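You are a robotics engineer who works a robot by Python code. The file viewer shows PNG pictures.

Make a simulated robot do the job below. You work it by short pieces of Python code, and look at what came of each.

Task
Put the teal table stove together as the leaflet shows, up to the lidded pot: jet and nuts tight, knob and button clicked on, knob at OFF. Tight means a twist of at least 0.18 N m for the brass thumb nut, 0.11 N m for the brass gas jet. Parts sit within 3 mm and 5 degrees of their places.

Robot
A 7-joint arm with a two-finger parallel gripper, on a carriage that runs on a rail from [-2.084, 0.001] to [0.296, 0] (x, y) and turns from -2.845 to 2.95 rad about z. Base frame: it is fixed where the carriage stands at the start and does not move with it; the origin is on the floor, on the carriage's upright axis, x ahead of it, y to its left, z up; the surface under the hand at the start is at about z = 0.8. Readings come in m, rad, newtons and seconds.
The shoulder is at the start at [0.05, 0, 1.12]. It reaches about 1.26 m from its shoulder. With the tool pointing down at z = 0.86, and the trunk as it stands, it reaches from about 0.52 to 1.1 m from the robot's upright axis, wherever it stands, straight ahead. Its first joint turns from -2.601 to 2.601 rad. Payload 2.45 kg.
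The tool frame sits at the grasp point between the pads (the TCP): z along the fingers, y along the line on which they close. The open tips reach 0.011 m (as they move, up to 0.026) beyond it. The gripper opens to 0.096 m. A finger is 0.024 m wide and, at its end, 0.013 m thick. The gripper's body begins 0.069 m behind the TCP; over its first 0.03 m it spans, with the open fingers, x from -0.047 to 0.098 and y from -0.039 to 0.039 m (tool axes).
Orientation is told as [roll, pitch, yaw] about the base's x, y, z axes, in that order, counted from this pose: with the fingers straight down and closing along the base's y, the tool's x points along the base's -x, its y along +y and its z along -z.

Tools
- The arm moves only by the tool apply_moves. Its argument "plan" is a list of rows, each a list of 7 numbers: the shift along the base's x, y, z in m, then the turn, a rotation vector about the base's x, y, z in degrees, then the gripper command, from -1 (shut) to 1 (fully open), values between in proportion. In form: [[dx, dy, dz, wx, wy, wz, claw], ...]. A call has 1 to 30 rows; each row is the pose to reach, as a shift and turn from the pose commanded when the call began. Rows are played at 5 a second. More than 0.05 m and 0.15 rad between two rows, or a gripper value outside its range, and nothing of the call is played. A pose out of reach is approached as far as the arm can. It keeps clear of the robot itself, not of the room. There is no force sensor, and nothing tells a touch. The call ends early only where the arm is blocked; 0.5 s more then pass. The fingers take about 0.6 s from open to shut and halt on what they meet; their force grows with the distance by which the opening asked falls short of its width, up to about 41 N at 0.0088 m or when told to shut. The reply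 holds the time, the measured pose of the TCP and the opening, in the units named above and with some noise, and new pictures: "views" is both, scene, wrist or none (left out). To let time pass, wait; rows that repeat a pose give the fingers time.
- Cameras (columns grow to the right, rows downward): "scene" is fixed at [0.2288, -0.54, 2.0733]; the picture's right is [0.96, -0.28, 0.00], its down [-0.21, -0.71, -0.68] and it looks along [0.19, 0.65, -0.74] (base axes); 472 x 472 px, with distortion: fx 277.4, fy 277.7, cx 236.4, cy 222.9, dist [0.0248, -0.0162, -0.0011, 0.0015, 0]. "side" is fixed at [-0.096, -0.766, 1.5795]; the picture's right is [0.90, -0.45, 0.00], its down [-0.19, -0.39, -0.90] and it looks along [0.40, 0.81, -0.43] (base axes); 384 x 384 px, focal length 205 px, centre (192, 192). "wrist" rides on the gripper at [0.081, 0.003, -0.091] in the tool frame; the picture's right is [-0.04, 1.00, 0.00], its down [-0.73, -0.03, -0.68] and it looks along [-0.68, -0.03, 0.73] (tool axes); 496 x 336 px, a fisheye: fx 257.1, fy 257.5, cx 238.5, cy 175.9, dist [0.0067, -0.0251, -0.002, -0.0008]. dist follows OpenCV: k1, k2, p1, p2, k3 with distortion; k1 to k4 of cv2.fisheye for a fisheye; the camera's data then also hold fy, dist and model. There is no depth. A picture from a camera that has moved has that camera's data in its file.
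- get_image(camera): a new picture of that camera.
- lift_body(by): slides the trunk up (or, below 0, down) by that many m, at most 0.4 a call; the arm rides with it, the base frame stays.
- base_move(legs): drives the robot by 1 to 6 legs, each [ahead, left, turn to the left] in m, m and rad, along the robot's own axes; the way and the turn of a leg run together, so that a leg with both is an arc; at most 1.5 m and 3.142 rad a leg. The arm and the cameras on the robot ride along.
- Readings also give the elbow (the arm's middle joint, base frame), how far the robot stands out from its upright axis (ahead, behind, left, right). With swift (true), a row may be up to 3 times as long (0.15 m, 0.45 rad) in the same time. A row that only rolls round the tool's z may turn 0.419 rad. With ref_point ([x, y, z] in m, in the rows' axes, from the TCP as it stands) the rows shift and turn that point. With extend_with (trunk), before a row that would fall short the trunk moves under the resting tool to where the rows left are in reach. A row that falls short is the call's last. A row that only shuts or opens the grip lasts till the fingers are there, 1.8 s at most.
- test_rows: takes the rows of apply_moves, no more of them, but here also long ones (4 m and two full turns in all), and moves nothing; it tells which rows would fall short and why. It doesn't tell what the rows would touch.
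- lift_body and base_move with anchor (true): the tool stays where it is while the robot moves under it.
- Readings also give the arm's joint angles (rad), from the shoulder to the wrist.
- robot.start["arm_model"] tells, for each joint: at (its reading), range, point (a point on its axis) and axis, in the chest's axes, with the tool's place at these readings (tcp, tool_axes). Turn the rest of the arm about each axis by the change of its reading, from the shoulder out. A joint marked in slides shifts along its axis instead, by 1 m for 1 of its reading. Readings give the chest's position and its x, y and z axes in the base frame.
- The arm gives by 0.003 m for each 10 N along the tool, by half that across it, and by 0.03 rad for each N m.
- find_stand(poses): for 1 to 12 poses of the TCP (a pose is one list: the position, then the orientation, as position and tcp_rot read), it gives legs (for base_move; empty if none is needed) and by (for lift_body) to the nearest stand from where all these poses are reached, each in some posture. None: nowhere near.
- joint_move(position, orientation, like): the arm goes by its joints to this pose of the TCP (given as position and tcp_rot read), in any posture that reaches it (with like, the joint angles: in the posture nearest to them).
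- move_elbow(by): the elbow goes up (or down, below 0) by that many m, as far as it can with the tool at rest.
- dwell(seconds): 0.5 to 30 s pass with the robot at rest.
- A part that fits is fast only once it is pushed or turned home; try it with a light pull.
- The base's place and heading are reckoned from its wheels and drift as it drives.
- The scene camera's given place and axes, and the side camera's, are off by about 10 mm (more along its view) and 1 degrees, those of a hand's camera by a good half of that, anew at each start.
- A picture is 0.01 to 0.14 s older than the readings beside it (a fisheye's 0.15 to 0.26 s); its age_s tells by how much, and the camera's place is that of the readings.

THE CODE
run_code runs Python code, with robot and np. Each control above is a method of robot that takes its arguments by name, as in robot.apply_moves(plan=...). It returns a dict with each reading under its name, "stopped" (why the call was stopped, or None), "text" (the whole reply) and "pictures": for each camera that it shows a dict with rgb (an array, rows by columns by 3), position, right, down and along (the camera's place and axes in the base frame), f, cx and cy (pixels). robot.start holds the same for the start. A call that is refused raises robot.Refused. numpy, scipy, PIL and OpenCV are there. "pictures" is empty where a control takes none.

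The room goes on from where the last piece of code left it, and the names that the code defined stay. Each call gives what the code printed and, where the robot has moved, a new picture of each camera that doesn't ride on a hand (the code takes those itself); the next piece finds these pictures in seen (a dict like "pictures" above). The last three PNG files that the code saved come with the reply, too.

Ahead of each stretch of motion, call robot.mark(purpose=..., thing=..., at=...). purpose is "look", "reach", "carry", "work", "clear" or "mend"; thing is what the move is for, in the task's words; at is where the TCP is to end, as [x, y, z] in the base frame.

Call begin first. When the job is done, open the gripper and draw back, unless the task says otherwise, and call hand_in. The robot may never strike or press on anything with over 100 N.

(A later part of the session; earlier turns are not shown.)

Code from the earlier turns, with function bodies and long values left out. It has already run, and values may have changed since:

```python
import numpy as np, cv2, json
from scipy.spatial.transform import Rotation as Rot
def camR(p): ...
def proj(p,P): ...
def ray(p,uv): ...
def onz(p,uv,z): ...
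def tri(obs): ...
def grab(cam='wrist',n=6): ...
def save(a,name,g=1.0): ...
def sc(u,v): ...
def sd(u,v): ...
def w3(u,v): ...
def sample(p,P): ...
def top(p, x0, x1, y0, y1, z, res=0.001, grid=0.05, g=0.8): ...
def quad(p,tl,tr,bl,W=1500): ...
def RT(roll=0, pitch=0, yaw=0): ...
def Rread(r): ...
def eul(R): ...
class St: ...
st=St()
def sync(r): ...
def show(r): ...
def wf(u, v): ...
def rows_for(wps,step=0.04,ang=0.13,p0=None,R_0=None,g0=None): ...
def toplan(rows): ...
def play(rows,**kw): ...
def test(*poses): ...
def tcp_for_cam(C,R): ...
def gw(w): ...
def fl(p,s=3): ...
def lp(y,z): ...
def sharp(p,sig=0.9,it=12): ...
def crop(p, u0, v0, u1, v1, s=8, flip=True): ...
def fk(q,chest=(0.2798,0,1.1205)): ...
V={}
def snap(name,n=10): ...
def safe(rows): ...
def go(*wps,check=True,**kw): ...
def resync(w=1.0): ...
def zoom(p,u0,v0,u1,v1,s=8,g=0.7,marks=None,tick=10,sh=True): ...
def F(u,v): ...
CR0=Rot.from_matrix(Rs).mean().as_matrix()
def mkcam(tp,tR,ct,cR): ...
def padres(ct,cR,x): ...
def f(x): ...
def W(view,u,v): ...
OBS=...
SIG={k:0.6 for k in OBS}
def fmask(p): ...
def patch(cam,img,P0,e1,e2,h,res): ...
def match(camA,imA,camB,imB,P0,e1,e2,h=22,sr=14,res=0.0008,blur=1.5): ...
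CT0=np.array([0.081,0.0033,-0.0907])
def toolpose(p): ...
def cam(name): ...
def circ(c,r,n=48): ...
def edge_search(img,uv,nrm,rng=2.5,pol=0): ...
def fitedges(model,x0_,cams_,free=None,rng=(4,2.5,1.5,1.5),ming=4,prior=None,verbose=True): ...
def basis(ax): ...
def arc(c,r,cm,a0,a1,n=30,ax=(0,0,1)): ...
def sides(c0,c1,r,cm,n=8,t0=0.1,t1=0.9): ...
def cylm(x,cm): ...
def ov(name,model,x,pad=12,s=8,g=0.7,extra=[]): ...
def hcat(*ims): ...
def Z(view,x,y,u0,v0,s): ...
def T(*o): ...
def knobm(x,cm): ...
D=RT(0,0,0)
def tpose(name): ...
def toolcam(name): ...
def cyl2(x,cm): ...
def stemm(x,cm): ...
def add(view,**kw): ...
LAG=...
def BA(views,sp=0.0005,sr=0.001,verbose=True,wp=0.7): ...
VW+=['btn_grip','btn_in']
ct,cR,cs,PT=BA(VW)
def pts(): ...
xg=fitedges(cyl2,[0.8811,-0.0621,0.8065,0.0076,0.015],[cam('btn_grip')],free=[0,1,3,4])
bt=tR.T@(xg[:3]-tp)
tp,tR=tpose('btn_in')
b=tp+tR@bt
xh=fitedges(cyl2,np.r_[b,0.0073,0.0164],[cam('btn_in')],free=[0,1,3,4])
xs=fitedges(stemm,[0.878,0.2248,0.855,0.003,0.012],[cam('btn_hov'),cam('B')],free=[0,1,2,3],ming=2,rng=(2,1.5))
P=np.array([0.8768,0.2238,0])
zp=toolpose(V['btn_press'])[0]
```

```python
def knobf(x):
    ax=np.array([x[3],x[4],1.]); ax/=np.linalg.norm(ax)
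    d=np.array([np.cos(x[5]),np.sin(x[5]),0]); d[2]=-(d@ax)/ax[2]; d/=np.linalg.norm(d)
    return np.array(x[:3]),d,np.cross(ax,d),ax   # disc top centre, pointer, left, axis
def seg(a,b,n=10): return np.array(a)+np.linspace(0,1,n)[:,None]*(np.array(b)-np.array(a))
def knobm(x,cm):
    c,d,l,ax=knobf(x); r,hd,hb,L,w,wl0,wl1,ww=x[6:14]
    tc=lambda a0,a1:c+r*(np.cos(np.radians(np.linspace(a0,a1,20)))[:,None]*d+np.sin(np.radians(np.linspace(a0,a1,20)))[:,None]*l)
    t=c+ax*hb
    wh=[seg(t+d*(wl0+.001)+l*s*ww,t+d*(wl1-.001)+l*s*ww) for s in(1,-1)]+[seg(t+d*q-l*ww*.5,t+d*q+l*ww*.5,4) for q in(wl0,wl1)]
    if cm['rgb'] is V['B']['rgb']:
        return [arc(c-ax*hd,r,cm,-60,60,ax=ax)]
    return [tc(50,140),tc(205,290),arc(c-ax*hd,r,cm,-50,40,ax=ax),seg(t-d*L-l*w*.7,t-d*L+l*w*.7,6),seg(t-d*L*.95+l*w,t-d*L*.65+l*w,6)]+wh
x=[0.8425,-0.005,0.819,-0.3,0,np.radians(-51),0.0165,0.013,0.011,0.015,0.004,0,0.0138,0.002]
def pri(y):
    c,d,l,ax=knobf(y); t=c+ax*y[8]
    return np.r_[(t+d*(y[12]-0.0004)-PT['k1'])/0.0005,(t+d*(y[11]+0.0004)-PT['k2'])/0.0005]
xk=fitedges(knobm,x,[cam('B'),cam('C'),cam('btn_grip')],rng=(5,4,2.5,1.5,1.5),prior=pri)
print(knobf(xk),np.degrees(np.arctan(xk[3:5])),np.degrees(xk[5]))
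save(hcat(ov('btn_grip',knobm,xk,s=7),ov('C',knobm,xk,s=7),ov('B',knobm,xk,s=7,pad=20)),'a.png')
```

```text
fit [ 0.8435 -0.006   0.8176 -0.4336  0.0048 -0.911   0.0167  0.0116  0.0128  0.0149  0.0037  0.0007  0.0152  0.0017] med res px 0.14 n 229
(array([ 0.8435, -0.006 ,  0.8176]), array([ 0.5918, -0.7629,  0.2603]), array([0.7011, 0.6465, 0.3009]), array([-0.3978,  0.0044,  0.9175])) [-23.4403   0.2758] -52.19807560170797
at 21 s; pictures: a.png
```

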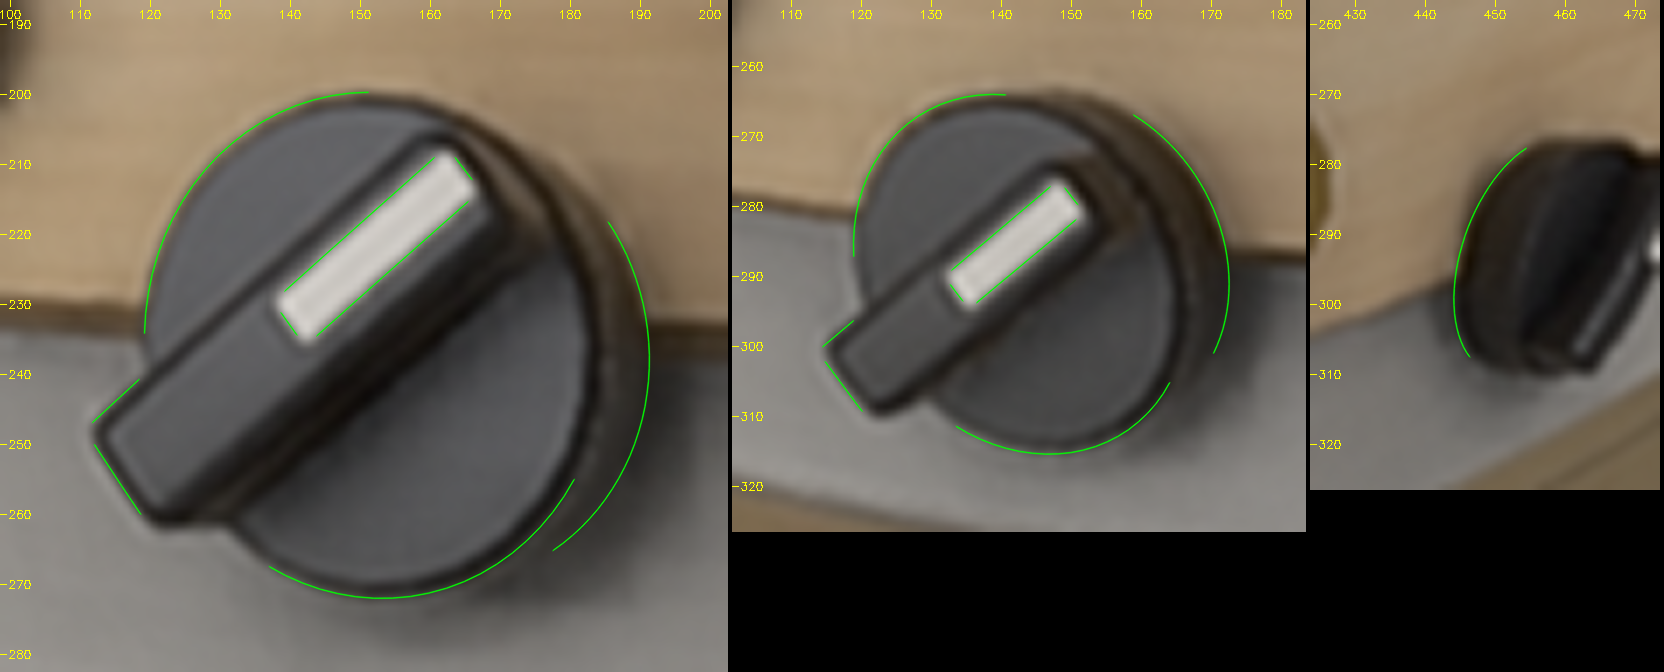

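```python
print([l[3]['chest position'] for l in st.log])
robot.mark(purpose='clear',thing='red button',at=[0.90,0.17,0.94])
r=go((P+[0,0,0.888],D,gw(0.032)),(P+[0,0,0.915],D,gw(0.032),0.015),([0.895,0.17,0.94],RT(0,0,-10),gw(0.032)))
robot.mark(purpose='reach',thing='black knob',at=[0.835,-0.006,0.842])
r=robot.base_move(legs=[[-0.065,0,0]]); print(r['text'])
```

```text
[[0.2798, 0.0004, 1.1206], [0.2798, 0.0003, 1.1206], [0.2798, 0.0003, 1.1206], [0.2798, 0.0003, 1.1206], [0.2798, 0.0003, 1.1206], [0.2795, 0.0003, 1.1206], [0.2798, 0.0003, 1.1206], [0.2783, -0.0005, 1.1202], [0.2807, 0.0001, 1.1202], [0.2791, -0.0009, 1.1199], [0.2804, 0.0005, 1.1191]]
t 23.3 cmd [0.895 0.17  0.94 ] err mm [-1.4  1.2 -2.3] deg [-0.06  0.3  -0.2 ] grip 0.032 q [-0.295, 1.63, 0.066, 0.065, 0.0, -1.635, 0.473] 
time_s: 24.4
position: [0.829, 0.1733, 0.9387]
tcp_rot: [-0.003, 0.003, -0.175]
grip_width: 0.032
joint angles: [-0.297, 1.63, 0.066, 0.065, -0.002, -1.635, 0.473]
elbow: [0.7328, 0.1422, 1.1495]
trunk travel left (down, up): [-0.625, 0.085]
robot x, y, heading: [0.2154, -0.0006, 0.003]
stands out: [0.663, 2.51, 0.303, 0.219]
chest position: [0.2156, 0.0012, 1.1199]
chest axes: [[1.0, 0.0019, 0.0001], [-0.0019, 1.0, 0.0], [-0.0001, 0.0, 1.0]]
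at 24 s; pictures: scene, side
```

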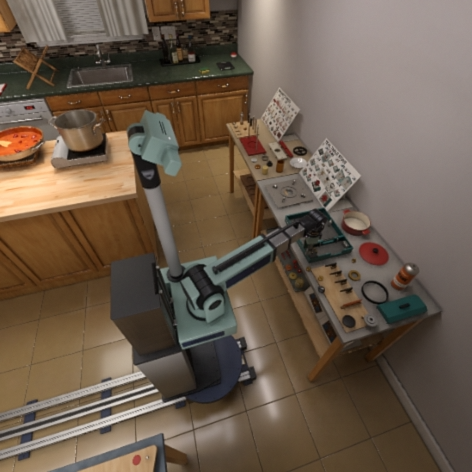

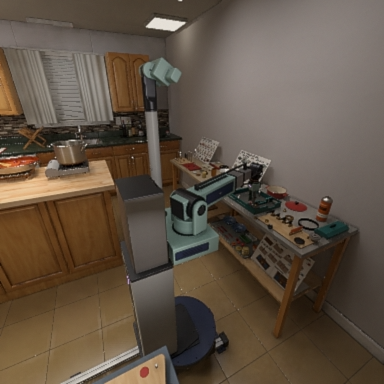

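```python
CH=np.array([0.2152,0.0002,1.1203])
for k in V:
    V[k]['chest']=np.array([0,0,1.1205]) if k=='W0' else np.array([0.2798,0,1.1205])
def toolpose(p):
    M=camR(p).T@CR0.T; tp=p['position']-M@CT0
    if 'r' not in p: return (tp+np.array([1.1242,0.3524,1.1179])+2*np.array([0.8426+0.2798,0.3524,1.1202]))/4,M
    r=p['r']; fp,fR=fk(r['joint angles'],p['chest'])
    return (tp+np.array(r['position'])+1.5*fp)/3.5,Rot.from_matrix([M,fR,Rread(r)]).mean().as_matrix()
def snap(name,n=10,still=False):
    if still: st.r=robot.dwell(seconds=0.5)
    p=grab('wrist',n); p['r']=st.r; p['cp']=st.p.copy(); p['cR']=st.R.copy(); p['g']=st.g; p['chest']=CH.copy(); V[name]=p
    tp,tR=toolpose(p); print(name,'tool',tp,np.round(eul(tR),2),'- cmd mm',np.round((tp-st.p)*1000,1),np.round(np.degrees(Rot.from_matrix(tR@st.R.T).as_rotvec()),2))
    return p
st.r=r; st.p=np.array([0.8293,0.1725,0.939]); st.R=RT(0,0,-10)
xk2=xk.copy(); xk2[3]=-np.tan(np.radians(22)); xk2[4]=0
c,d,l,ax=knobf(xk2); Rk=np.c_[-d,l,-ax]; print(eul(Rk),np.linalg.det(Rk))
pk=c+ax*0.0268
r=go(([0.83,0.06,0.905],RT(8,-8,-35),gw(0.03)),(pk+ax*0.024,Rk,gw(0.03)))
snap('kn_hov',still=True)
save(fl(sharp(V['kn_hov'])),'a.png',0.7)
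save(ov('kn_hov',knobm,xk,s=8,pad=30),'b.png')
```

```text
[ 17.2169 -13.909  -52.1981] 1.0
t 26.4 cmd [ 0.8245 -0.006   0.8647] err mm [-0.2 -0.1 -0.8] deg [ 0.39  0.41 -0.02] grip 0.0298 q [0.017, 1.457, 0.012, 0.01, 0.012, -1.08, 0.857] 
kn_hov tool [ 0.824  -0.0066  0.8639] [ 17.05 -13.47 -52.23] - cmd mm [-0.5 -0.6 -0.7] [ 0.25  0.4  -0.07]
at 27 s; pictures: scene, side, a.png, b.png
```

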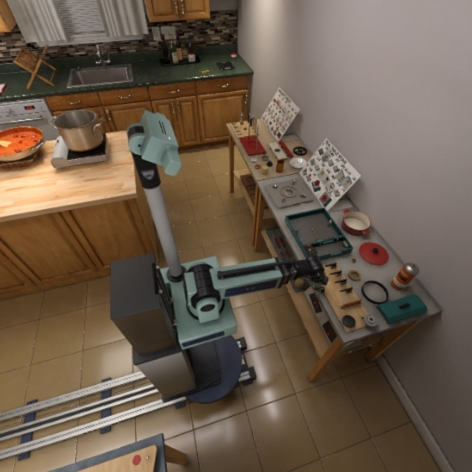

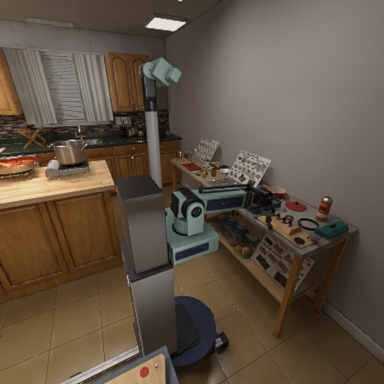

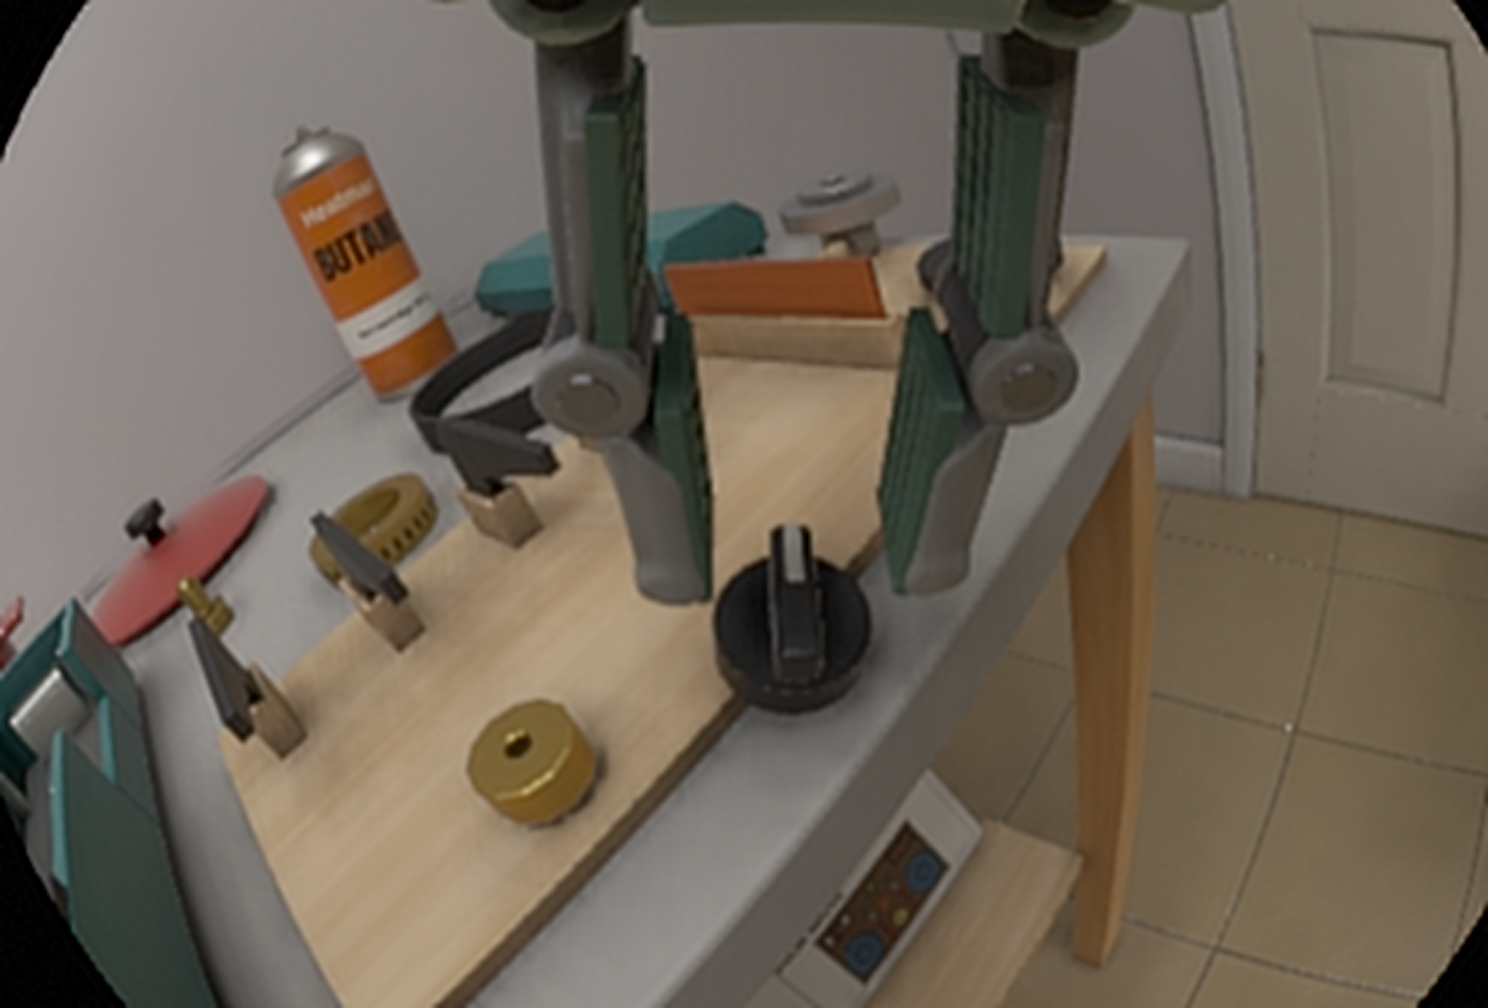

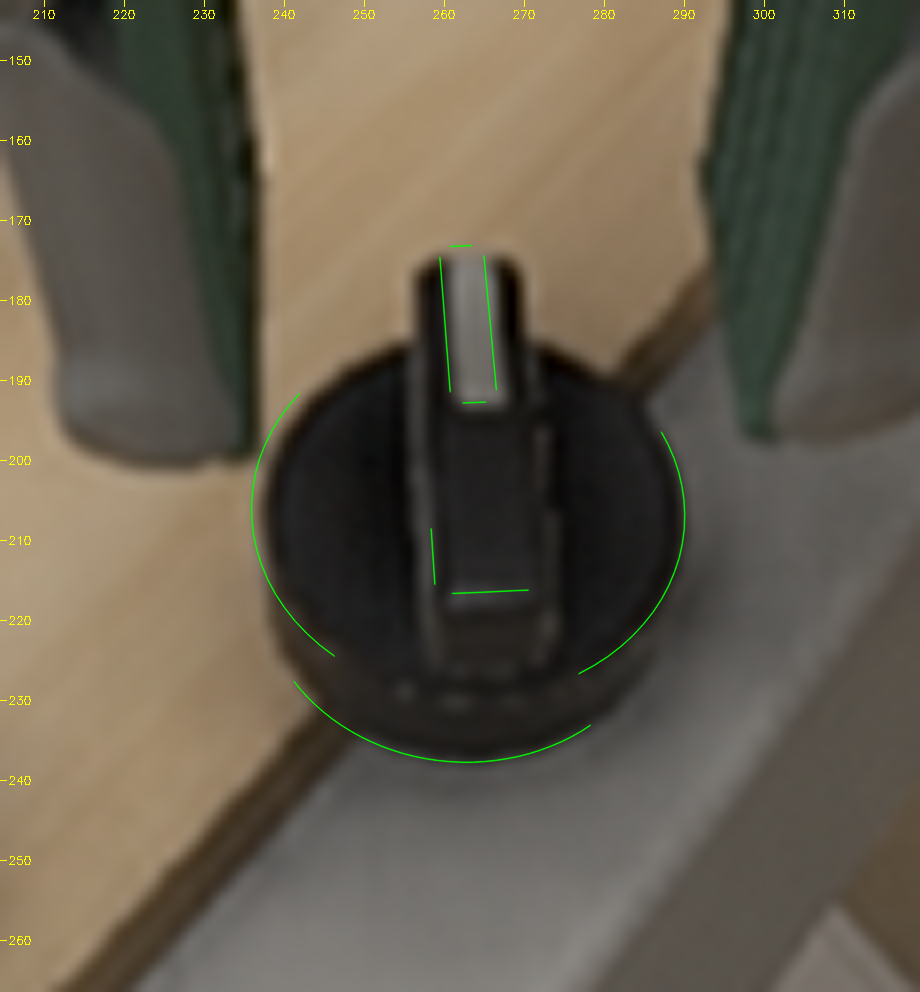

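```python
add('kn_hov',nut1=(517,743),bfr=(1105,246),bodyRR=(76,597),lidknob=(142,516),jettop=(187,585))
OBS['k1'].append(('kn_hov',F(263.4,175.3))); OBS['k2'].append(('kn_hov',F(264.3,192.8)))
VW+=['kn_hov']; ct,cR,cs,PT=BA(VW); pts()
xk=fitedges(knobm,xk,[cam('B'),cam('C'),cam('btn_grip'),cam('kn_hov')],rng=(2.5,1.5,1.5),prior=pri)
print(knobf(xk),np.degrees(np.arctan(xk[3:5])),np.degrees(xk[5]))
save(hcat(ov('btn_grip',knobm,xk,s=7),ov('kn_hov',knobm,xk,s=7),ov('B',knobm,xk,s=7,pad=20)),'a.png')
```

```text
ct [ 0.0854  0.008  -0.0842] +-mm [0.5979 0.2128 1.0392] drot deg [-0.0305  0.1551  0.4491] +- [0.1348 0.0904 0.0478] pads [0.0114 0.0436 0.0108 0.0246 0.0135 0.0114 0.0481 0.0013]
W0 [ 1.6 -0.4  1.8] [ 0.01 -0.01  0.02] n 21 rms 0.26
W1 [-5.6  0.3  0.1] [0.07 0.01 0.05] n 37 rms 0.21
W2 [-0.7 -0.7 -0.1] [-0.06  0.02  0.03] n 10 rms 0.11
W3 [ 0.2 -1.6  0.1] [ 0.03 -0.01 -0.03] n 14 rms 0.08
A [0.8 2.  0.5] [-0.01 -0.07 -0.1 ] n 21 rms 0.27
B [0.5 0.6 0.2] [ 0.13 -0.07 -0.03] n 20 rms 0.35
C [0.2 2.3 0. ] [0.   0.04 0.03] n 10 rms 0.22
btn_hov [-0.1 -3.2  0.6] [-0.07 -0.08 -0.04] n 13 rms 0.47
btn_grip [-0.3 -0.2 -0.4] [-0.03  0.02 -0.01] n 8 rms 0.32
btn_in [ 0.2 -0.1  0.2] [-0.01  0.01  0.  ] n 11 rms 0.31
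kn_hov [0.1 0.1 0.2] [ 0.01 -0.01  0.02] n 7 rms 0.42
stemL [0.8777 0.2251 0.8686] max res 0.0
stemR [0.8775 0.1791 0.8698] max res 0.4
jetstud [0.9857 0.3646 0.8286] max res 0.7
rearstud [1.097 0.365 0.868] max res 0.9
nut1 [0.8706 0.0498 0.8221] max res 0.6
nut2 [0.8385 0.1227 0.8139] max res 0.5
brl [0.9994 0.119  0.8055] max res 1.8
bfl [0.8521 0.1195 0.8063] max res 0.6
bodyRL [1.1153 0.4831 0.8522] max res 1.0
bodyRR [1.1137 0.1555 0.853 ] max res 0.9
lidknob [1.236  0.1156 0.8374] max res 0.4
trayhole [1.0914 0.7168 0.8167] max res 0.3
jettop [1.1032 0.1037 0.8246] max res 0.6
button [ 0.8814 -0.06    0.8225] max res 0.0
leafBR [1.1446 0.4819 0.8028] max res 0.6
traycorner [1.1163 0.6044 0.8131] max res 0.6
panFR [0.8568 0.156  0.8587] max res 0.9
panRR [0.9006 0.1555 0.8581] max res 0.7
panFL [0.8566 0.2415 0.8576] max res 0.9
O [0.8778 0.2112 0.8602] max res 0.1
frontstud [0.8781 0.3648 0.8716] max res 0.3
bfr [ 0.8515 -0.2311  0.8053] max res 0.4
k1 [ 0.8473 -0.0171  0.8324] max res 0.7
k2 [ 0.8388 -0.0068  0.8292] max res 0.4
fit [ 0.8431 -0.0058  0.8176 -0.4531  0.0272 -0.9272  0.0166  0.0122  0.0122  0.0149  0.0038  0.0011  0.0157  0.0017] med res px 0.16 n 336
(array([ 0.8431, -0.0058,  0.8176]), array([ 0.5757, -0.7676,  0.2817]), array([0.7059, 0.6405, 0.3024]), array([-0.4126,  0.0247,  0.9106])) [-24.3746   1.5555] -53.1264058945625
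at 27 s; pictures: a.png
```

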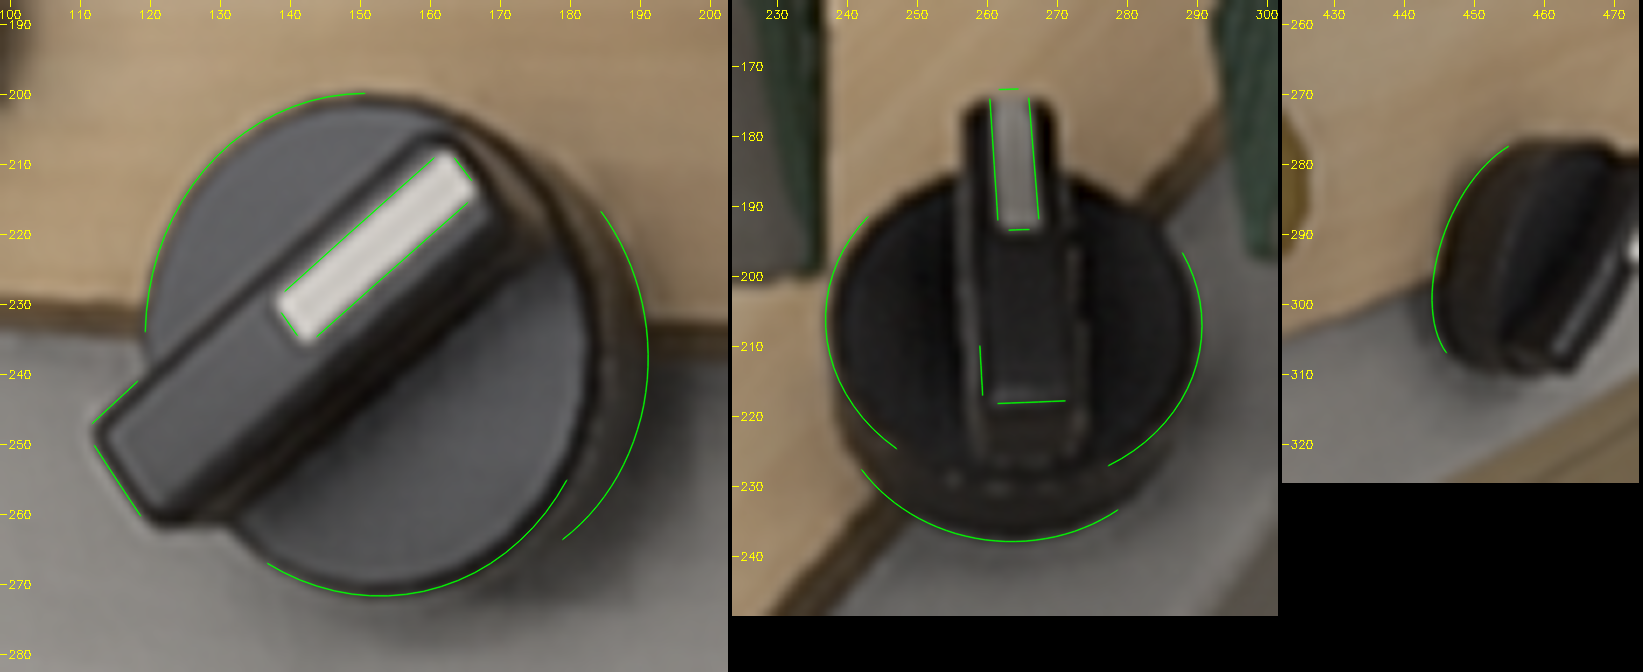

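```python
st.p=st.p+np.array([-0.0003,-0.0004,-0.0006]); st.R=Rot.from_rotvec(np.radians([0.15,0.2,-0.05])).as_matrix()@st.R
xk2=xk.copy(); xk2[3]=-np.tan(np.radians(22.5)); xk2[4]=0.005
c,d,l,ax=knobf(xk2); Rk=np.c_[-d,l,-ax]; pk=c+ax*0.0272
robot.mark(purpose='reach',thing='black knob',at=pk.tolist())
r=go((pk+ax*0.006,Rk,gw(0.026),0.01),(pk,Rk,gw(0.026)),(pk,Rk,gw(0.02)),(None,None,-1))
snap('kn_grip')
Y90=RT(0,0,90)
robot.mark(purpose='carry',thing='black knob',at=[0.8776,0.179,0.899])
r=go((pk+[-0.004,0,0.035],Rk,-1,0.02),([0.845,0.04,0.925],RT(5,-4,-20),-1),([0.8776,0.179,0.932],Y90,-1),ang=0.145)
snap('kn_hov2',still=True)
save(zoom(cam('kn_grip'),190,110,350,250,6,0.6),'a.png')
save(fl(sharp(V['kn_hov2'])),'b.png',0.65)
```

```text
t 29.0 cmd [ 0.8327 -0.0057  0.8428] err mm [-1.2 -0.2  0.6] deg [-0.16 -0.04  0.28] grip 0.0094 q [0.012, 1.412, 0.016, 0.014, -0.002, -1.019, 0.874] 
kn_grip tool [ 0.8319 -0.0062  0.8428] [ 17.59 -14.29 -52.93] - cmd mm [-0.8 -0.5  0. ] [-0.13 -0.02  0.18]
t 33.8 cmd [0.8776 0.179  0.932 ] err mm [ 0.6 -0.1 -0.5] deg [ 0.06 -0.11  0.24] grip 0.0094 q [-0.281, 1.614, 0.091, 0.087, 0.0, -1.613, -1.288] 
kn_hov2 tool [0.8783 0.1788 0.9316] [-0.17 -0.08 90.06] - cmd mm [ 0.7 -0.2 -0.4] [ 0.08 -0.17  0.06]
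at 34 s; pictures: scene, side, a.png, b.png
```

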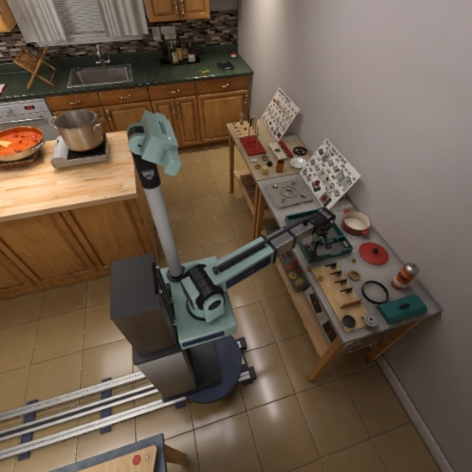

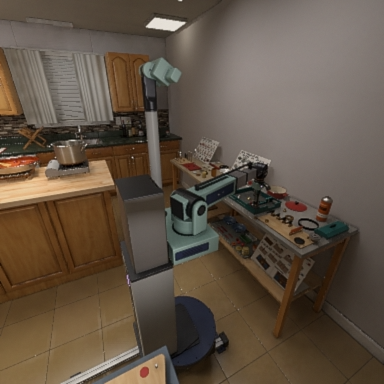

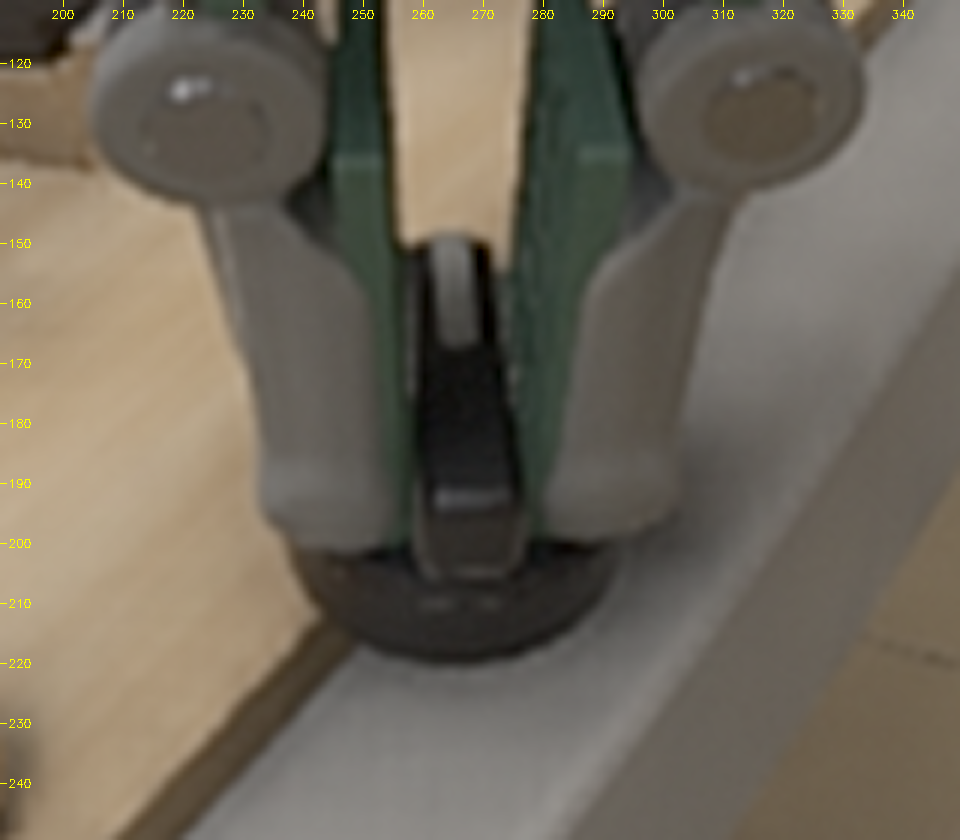

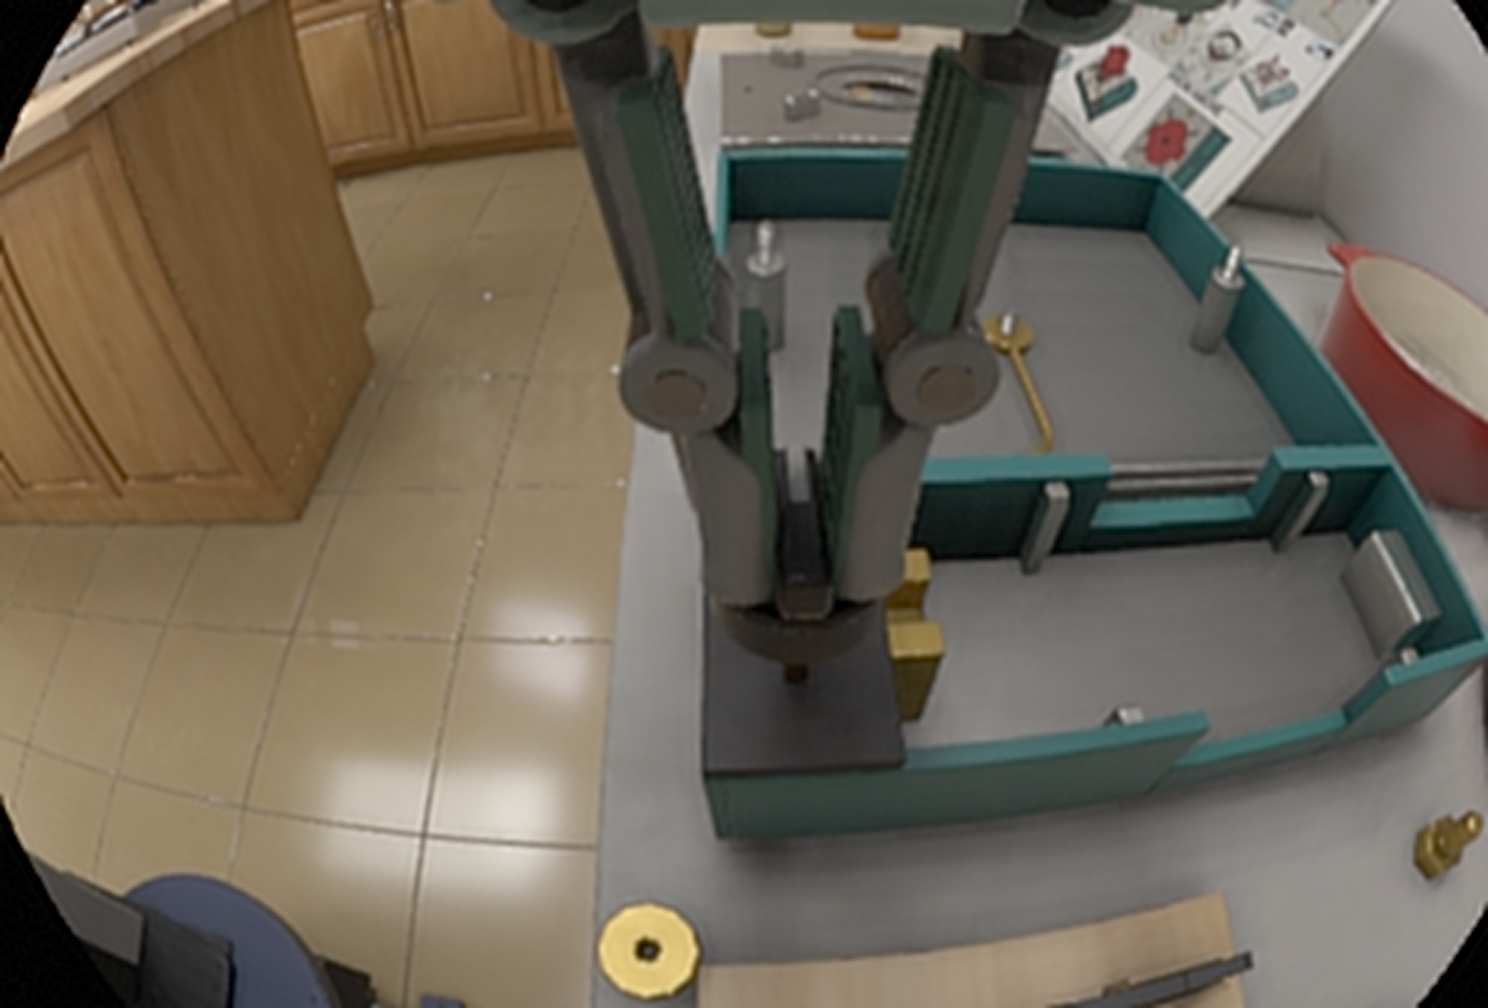

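```python
add('kn_hov2',frontstud=(766,227),rearstud=(1236,250),jetstud=(1009,318),nut2=(649,949),panFR=(706,768),panRR=(905,761),brl=(1222,894),bfl=(699,965),jettop=(1473,822),bodyRL=(1163,174),leafBR=(1211,215))
VW+=['kn_hov2']; ct,cR,cs,PT=BA(VW); pts()
# knob in the hand
def knobh(x,cm):
    c,d,l,ax=knobf(x); r,hd,hb,L,w,wl0,wl1,ww=x[6:14]; t=c+ax*hb
    return [arc(c-ax*hd,r,cm,-65,65,ax=ax),seg(t+d*wl0-l*ww*.5,t+d*wl0+l*ww*.5,4),seg(t+d*wl1-l*ww*.5,t+d*wl1+l*ww*.5,4)]+[seg(t+d*(wl0+.001)+l*s*ww,t+d*(wl1-.001)+l*s*ww) for s in(1,-1)]
xk=fitedges(knobm,xk,[cam('B'),cam('C'),cam('btn_grip'),cam('kn_hov')],rng=(1.5,1.5),prior=pri)
c,d,l,ax=knobf(xk); tp,tR=tpose('kn_grip'); print('in tool: disc top',tR.T@(c-tp),'axis',tR.T@ax,'pointer',tR.T@d)
tp2,tR2=tpose('kn_hov2'); M=tR2@tR.T; c2=tp2+M@(c-tp); a2=M@ax; d2=M@d
xh=xk.copy(); xh[:3]=c2; xh[3:5]=a2[:2]/a2[2]; xh[5]=np.arctan2(d2[1],d2[0]); print(xh[:6],'base',c2-a2*xk[7])
xs2=np.array([*PT['stemR'][:2],0.859,0.0025,0.011])
save(hcat(ov('kn_grip',knobh,xk,s=8,g=0.5),ov('kn_hov2',knobh,xh,s=8,g=0.5,extra=stemm(xs2,cam('kn_hov2')))),'a.png')
```

```text
ct [ 0.0853  0.008  -0.0832] +-mm [0.419  0.194  0.9122] drot deg [-0.2339  0.1426  0.4371] +- [0.1014 0.0792 0.0458] pads [0.0113 0.0432 0.0109 0.0246 0.0132 0.0115 0.0476 0.0011]
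W0 [ 1.  -0.6  1.4] [ 0.01 -0.01  0.01] n 21 rms 0.99
W1 [-6.   0.3  0.2] [0.08 0.   0.04] n 37 rms 0.21
W2 [-0.6 -0.5 -0.1] [-0.06  0.02  0.03] n 10 rms 0.11
W3 [ 0.2 -2.1  0.2] [ 0.03 -0.02 -0.03] n 14 rms 0.08
A [0.9 1.7 0.4] [-0.02 -0.08 -0.09] n 21 rms 0.32
B [0.5 0.6 0.1] [ 0.08 -0.06 -0.05] n 20 rms 0.38
C [0.2 2.3 0. ] [0.01 0.05 0.01] n 10 rms 0.27
btn_hov [ 0.  -3.3  0.3] [-0.11 -0.07 -0.04] n 13 rms 0.47
btn_grip [-0.2 -0.2 -0.2] [-0.04  0.03 -0.01] n 8 rms 0.31
btn_in [ 0.4 -0.2 -0.1] [-0.03  0.02  0.01] n 11 rms 0.36
kn_hov [0.1 0.5 0.1] [ 0.02 -0.02  0.03] n 7 rms 0.45
kn_hov2 [-0.5 -0.1  0.4] [0.02 0.01 0.01] n 11 rms 1.85
stemL [0.8783 0.2249 0.868 ] max res 0.1
stemR [0.8781 0.179  0.8691] max res 0.3
jetstud [0.9867 0.3644 0.8274] max res 1.8
rearstud [1.0961 0.3644 0.8682] max res 1.3
nut1 [0.8712 0.0497 0.8215] max res 0.6
nut2 [0.8394 0.1226 0.813 ] max res 0.4
brl [1.0012 0.1183 0.8045] max res 1.9
bfl [0.8524 0.1193 0.8058] max res 1.1
bodyRL [1.1168 0.4832 0.8514] max res 1.0
bodyRR [1.1145 0.1554 0.8528] max res 0.8
lidknob [1.2369 0.1155 0.8376] max res 0.3
trayhole [1.0927 0.7169 0.8158] max res 0.2
jettop [1.1039 0.1038 0.8246] max res 0.6
button [ 0.882 -0.06   0.822] max res 0.1
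leafBR [1.1385 0.4741 0.8286] max res 8.2
traycorner [1.1176 0.6045 0.8122] max res 0.6
panFR [0.8576 0.156  0.8579] max res 0.7
panRR [0.901  0.1555 0.8577] max res 0.7
panFL [0.8573 0.2413 0.8567] max res 0.9
O [0.8784 0.2111 0.8594] max res 0.1
frontstud [0.879  0.3651 0.87  ] max res 0.7
bfr [ 0.8518 -0.2302  0.8055] max res 0.5
k1 [ 0.8478 -0.0172  0.8318] max res 0.7
k2 [ 0.8394 -0.0068  0.8285] max res 0.5
fit [ 0.8437 -0.0059  0.8171 -0.4576  0.0291 -0.9304  0.0166  0.0123  0.0122  0.0149  0.0037  0.0011  0.0157  0.0017] med res px 0.16 n 336
in tool: disc top [-0.0003  0.0011  0.0283] axis [ 0.0391 -0.0147 -0.9991] pointer [-0.9992  0.0059 -0.0391]
[ 0.8768  0.1791  0.9037  0.012  -0.041   1.578 ] base [0.8767 0.1796 0.8914]
at 34 s; pictures: a.png
```

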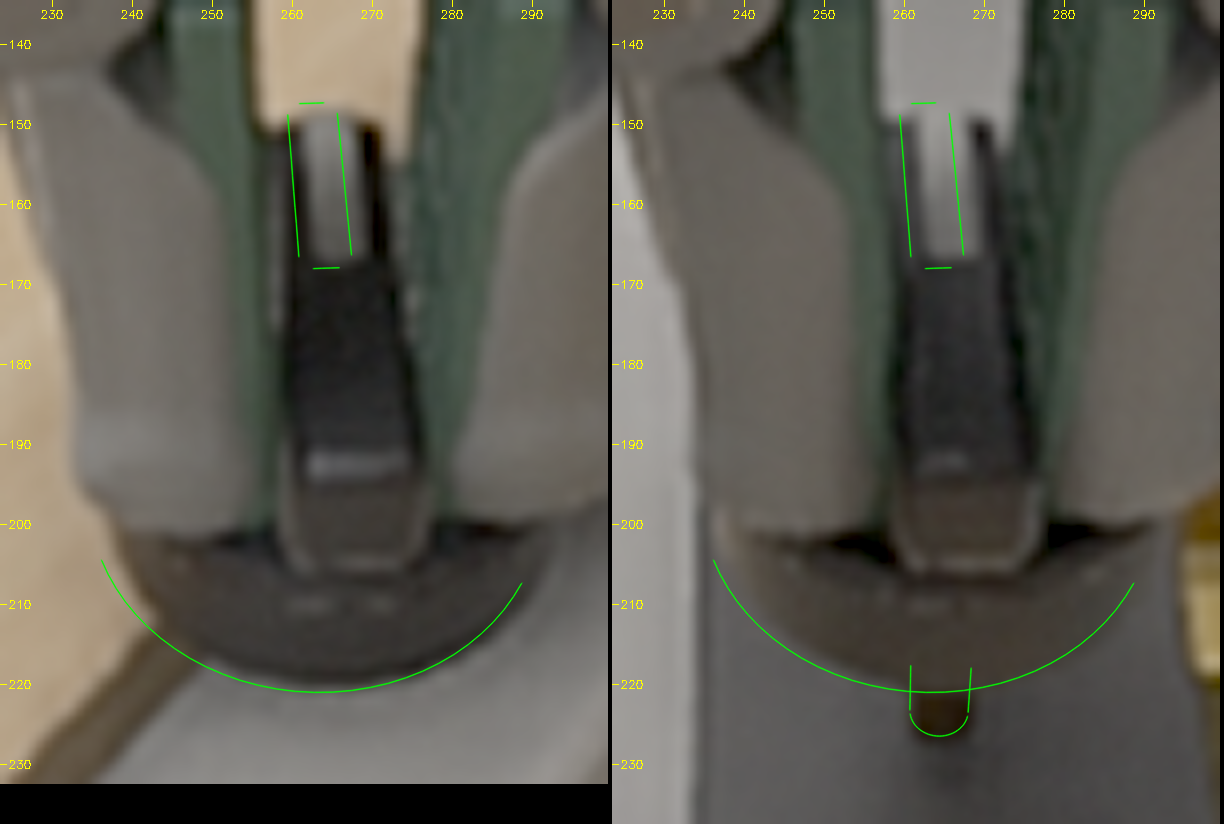

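```python
OBS['leafBR']=[o for o in OBS['leafBR'] if o[0]!='kn_hov2']
ct,cR,cs,PT=BA(VW,verbose=False); print(ct,PT['stemR'],tpose('kn_hov2')[0])
def zerr(): 
    r=st.r; return (r['position'][2]+1.5*fk(r['joint angles'],CH)[0][2])/2.5-st.p[2]
P=np.array([0.8779,0.1782,0])
r=go((P+[0,0,0.914],Y90,-1,0.01),(P+[0,0,0.902],Y90,-1,0.004))
print('zerr',zerr())
if zerr()<0.003:
    robot.mark(purpose='work',thing='black knob',at=[0.8779,0.1782,0.889])
    r=go((P+[0,0,0.888],Y90,-1,0.004))
    snap('kn_press'); zp=toolpose(V['kn_press'])[0]
    r=go((P+[0,0,zp[2]+0.003],Y90,-1,0.005),(None,None,None))
    snap('kn_pull')
    save(hcat(zoom(cam('kn_press'),210,130,350,260,5,0.6),zoom(cam('kn_pull'),210,130,350,260,5,0.6)),'a.png')
else:
    snap('kn_in'); save(zoom(cam('kn_in'),190,110,390,270,6,0.6),'a.png')
```

```text
[ 0.0854  0.0081 -0.0833] [0.8781 0.179  0.8691] [0.8778 0.1787 0.9321]
t 35.7 cmd [0.8779 0.1782 0.902 ] err mm [-1.5  0.  -0.8] deg [ 0.06 -0.23  0.24] grip 0.0094 q [-0.281, 1.567, 0.089, 0.087, 0.002, -1.564, -1.29] 
zerr -0.0007129156322133179
t 36.8 cmd [0.8779 0.1782 0.888 ] err mm [-1.1 -1.4 12.1] deg [ 0.17 -0.34  0.07] grip 0.0094 q [-0.281, 1.562, 0.091, 0.087, 0.0, -1.557, -1.288] 
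kn_press tool [0.8783 0.1777 0.8991] [-0.35 -0.12 89.99] - cmd mm [ 0.4 -0.5 11.1] [ 0.12 -0.35 -0.01]
t 37.7 cmd [0.8779 0.1782 0.9021] err mm [-1.  -1.4 -2. ] deg [ 0.06 -0.34  0.07] grip 0.0094 q [-0.281, 1.566, 0.089, 0.087, 0.0, -1.56, -1.288] 
kn_pull tool [0.8776 0.1775 0.9001] [-0.34 -0.06 89.99] - cmd mm [-0.3 -0.7 -1.9] [ 0.06 -0.34 -0.01]
at 38 s; pictures: scene, side, a.png
```

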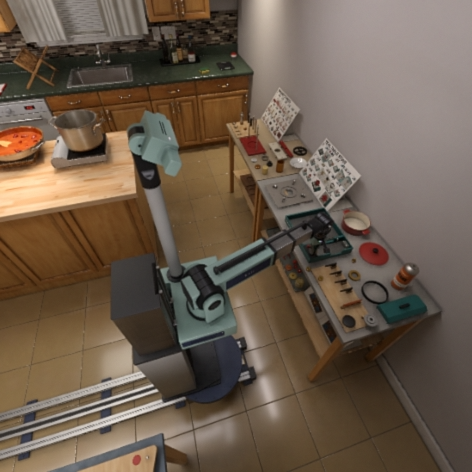

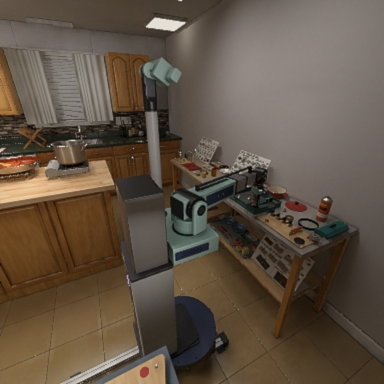

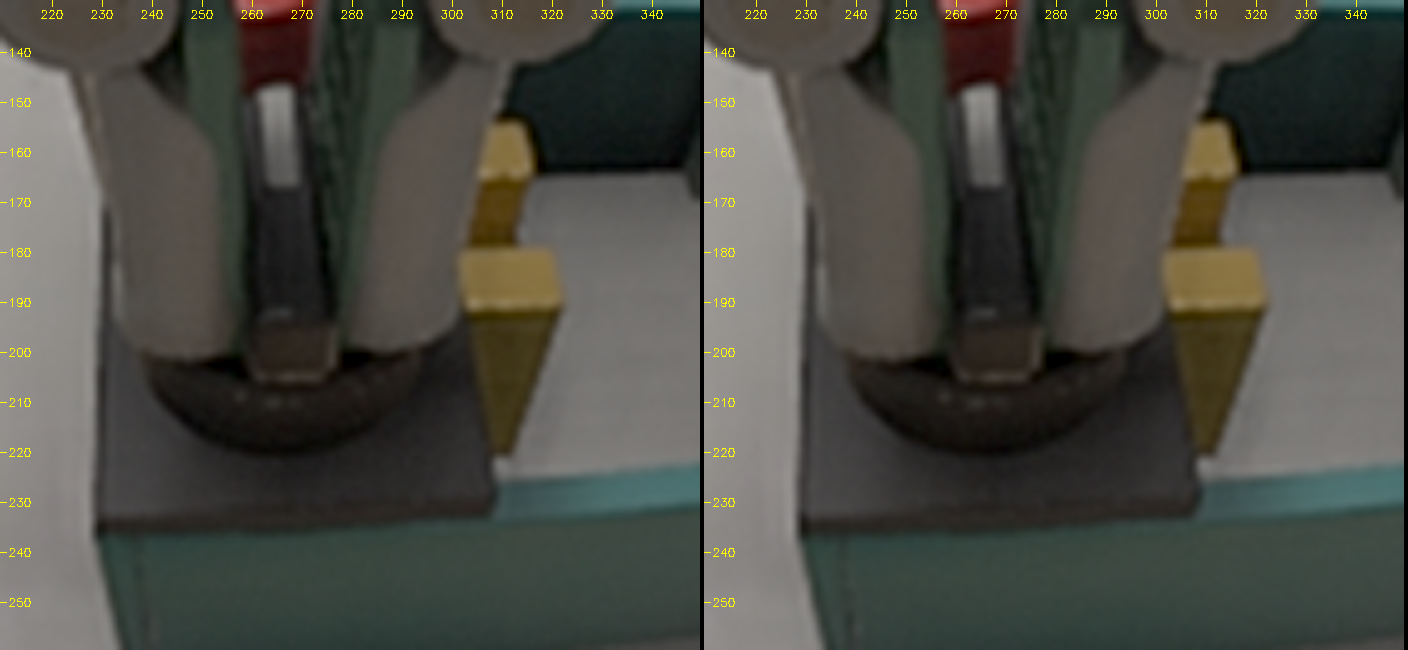

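```python
save(hcat(zoom(cam('kn_hov'),80,30,170,140,6,0.7),zoom(cam('A'),430,25,496,135,6,0.7),zoom(cam('W1'),430,135,496,230,6,0.7)),'a.png')
save(zoom(cam('kn_hov2'),285,135,496,275,7,0.6),'b.png')
save(zoom(cam('B'),160,70,310,260,7,0.6),'c.png')
```

```text
at 38 s; pictures: a.png, b.png, c.png
```

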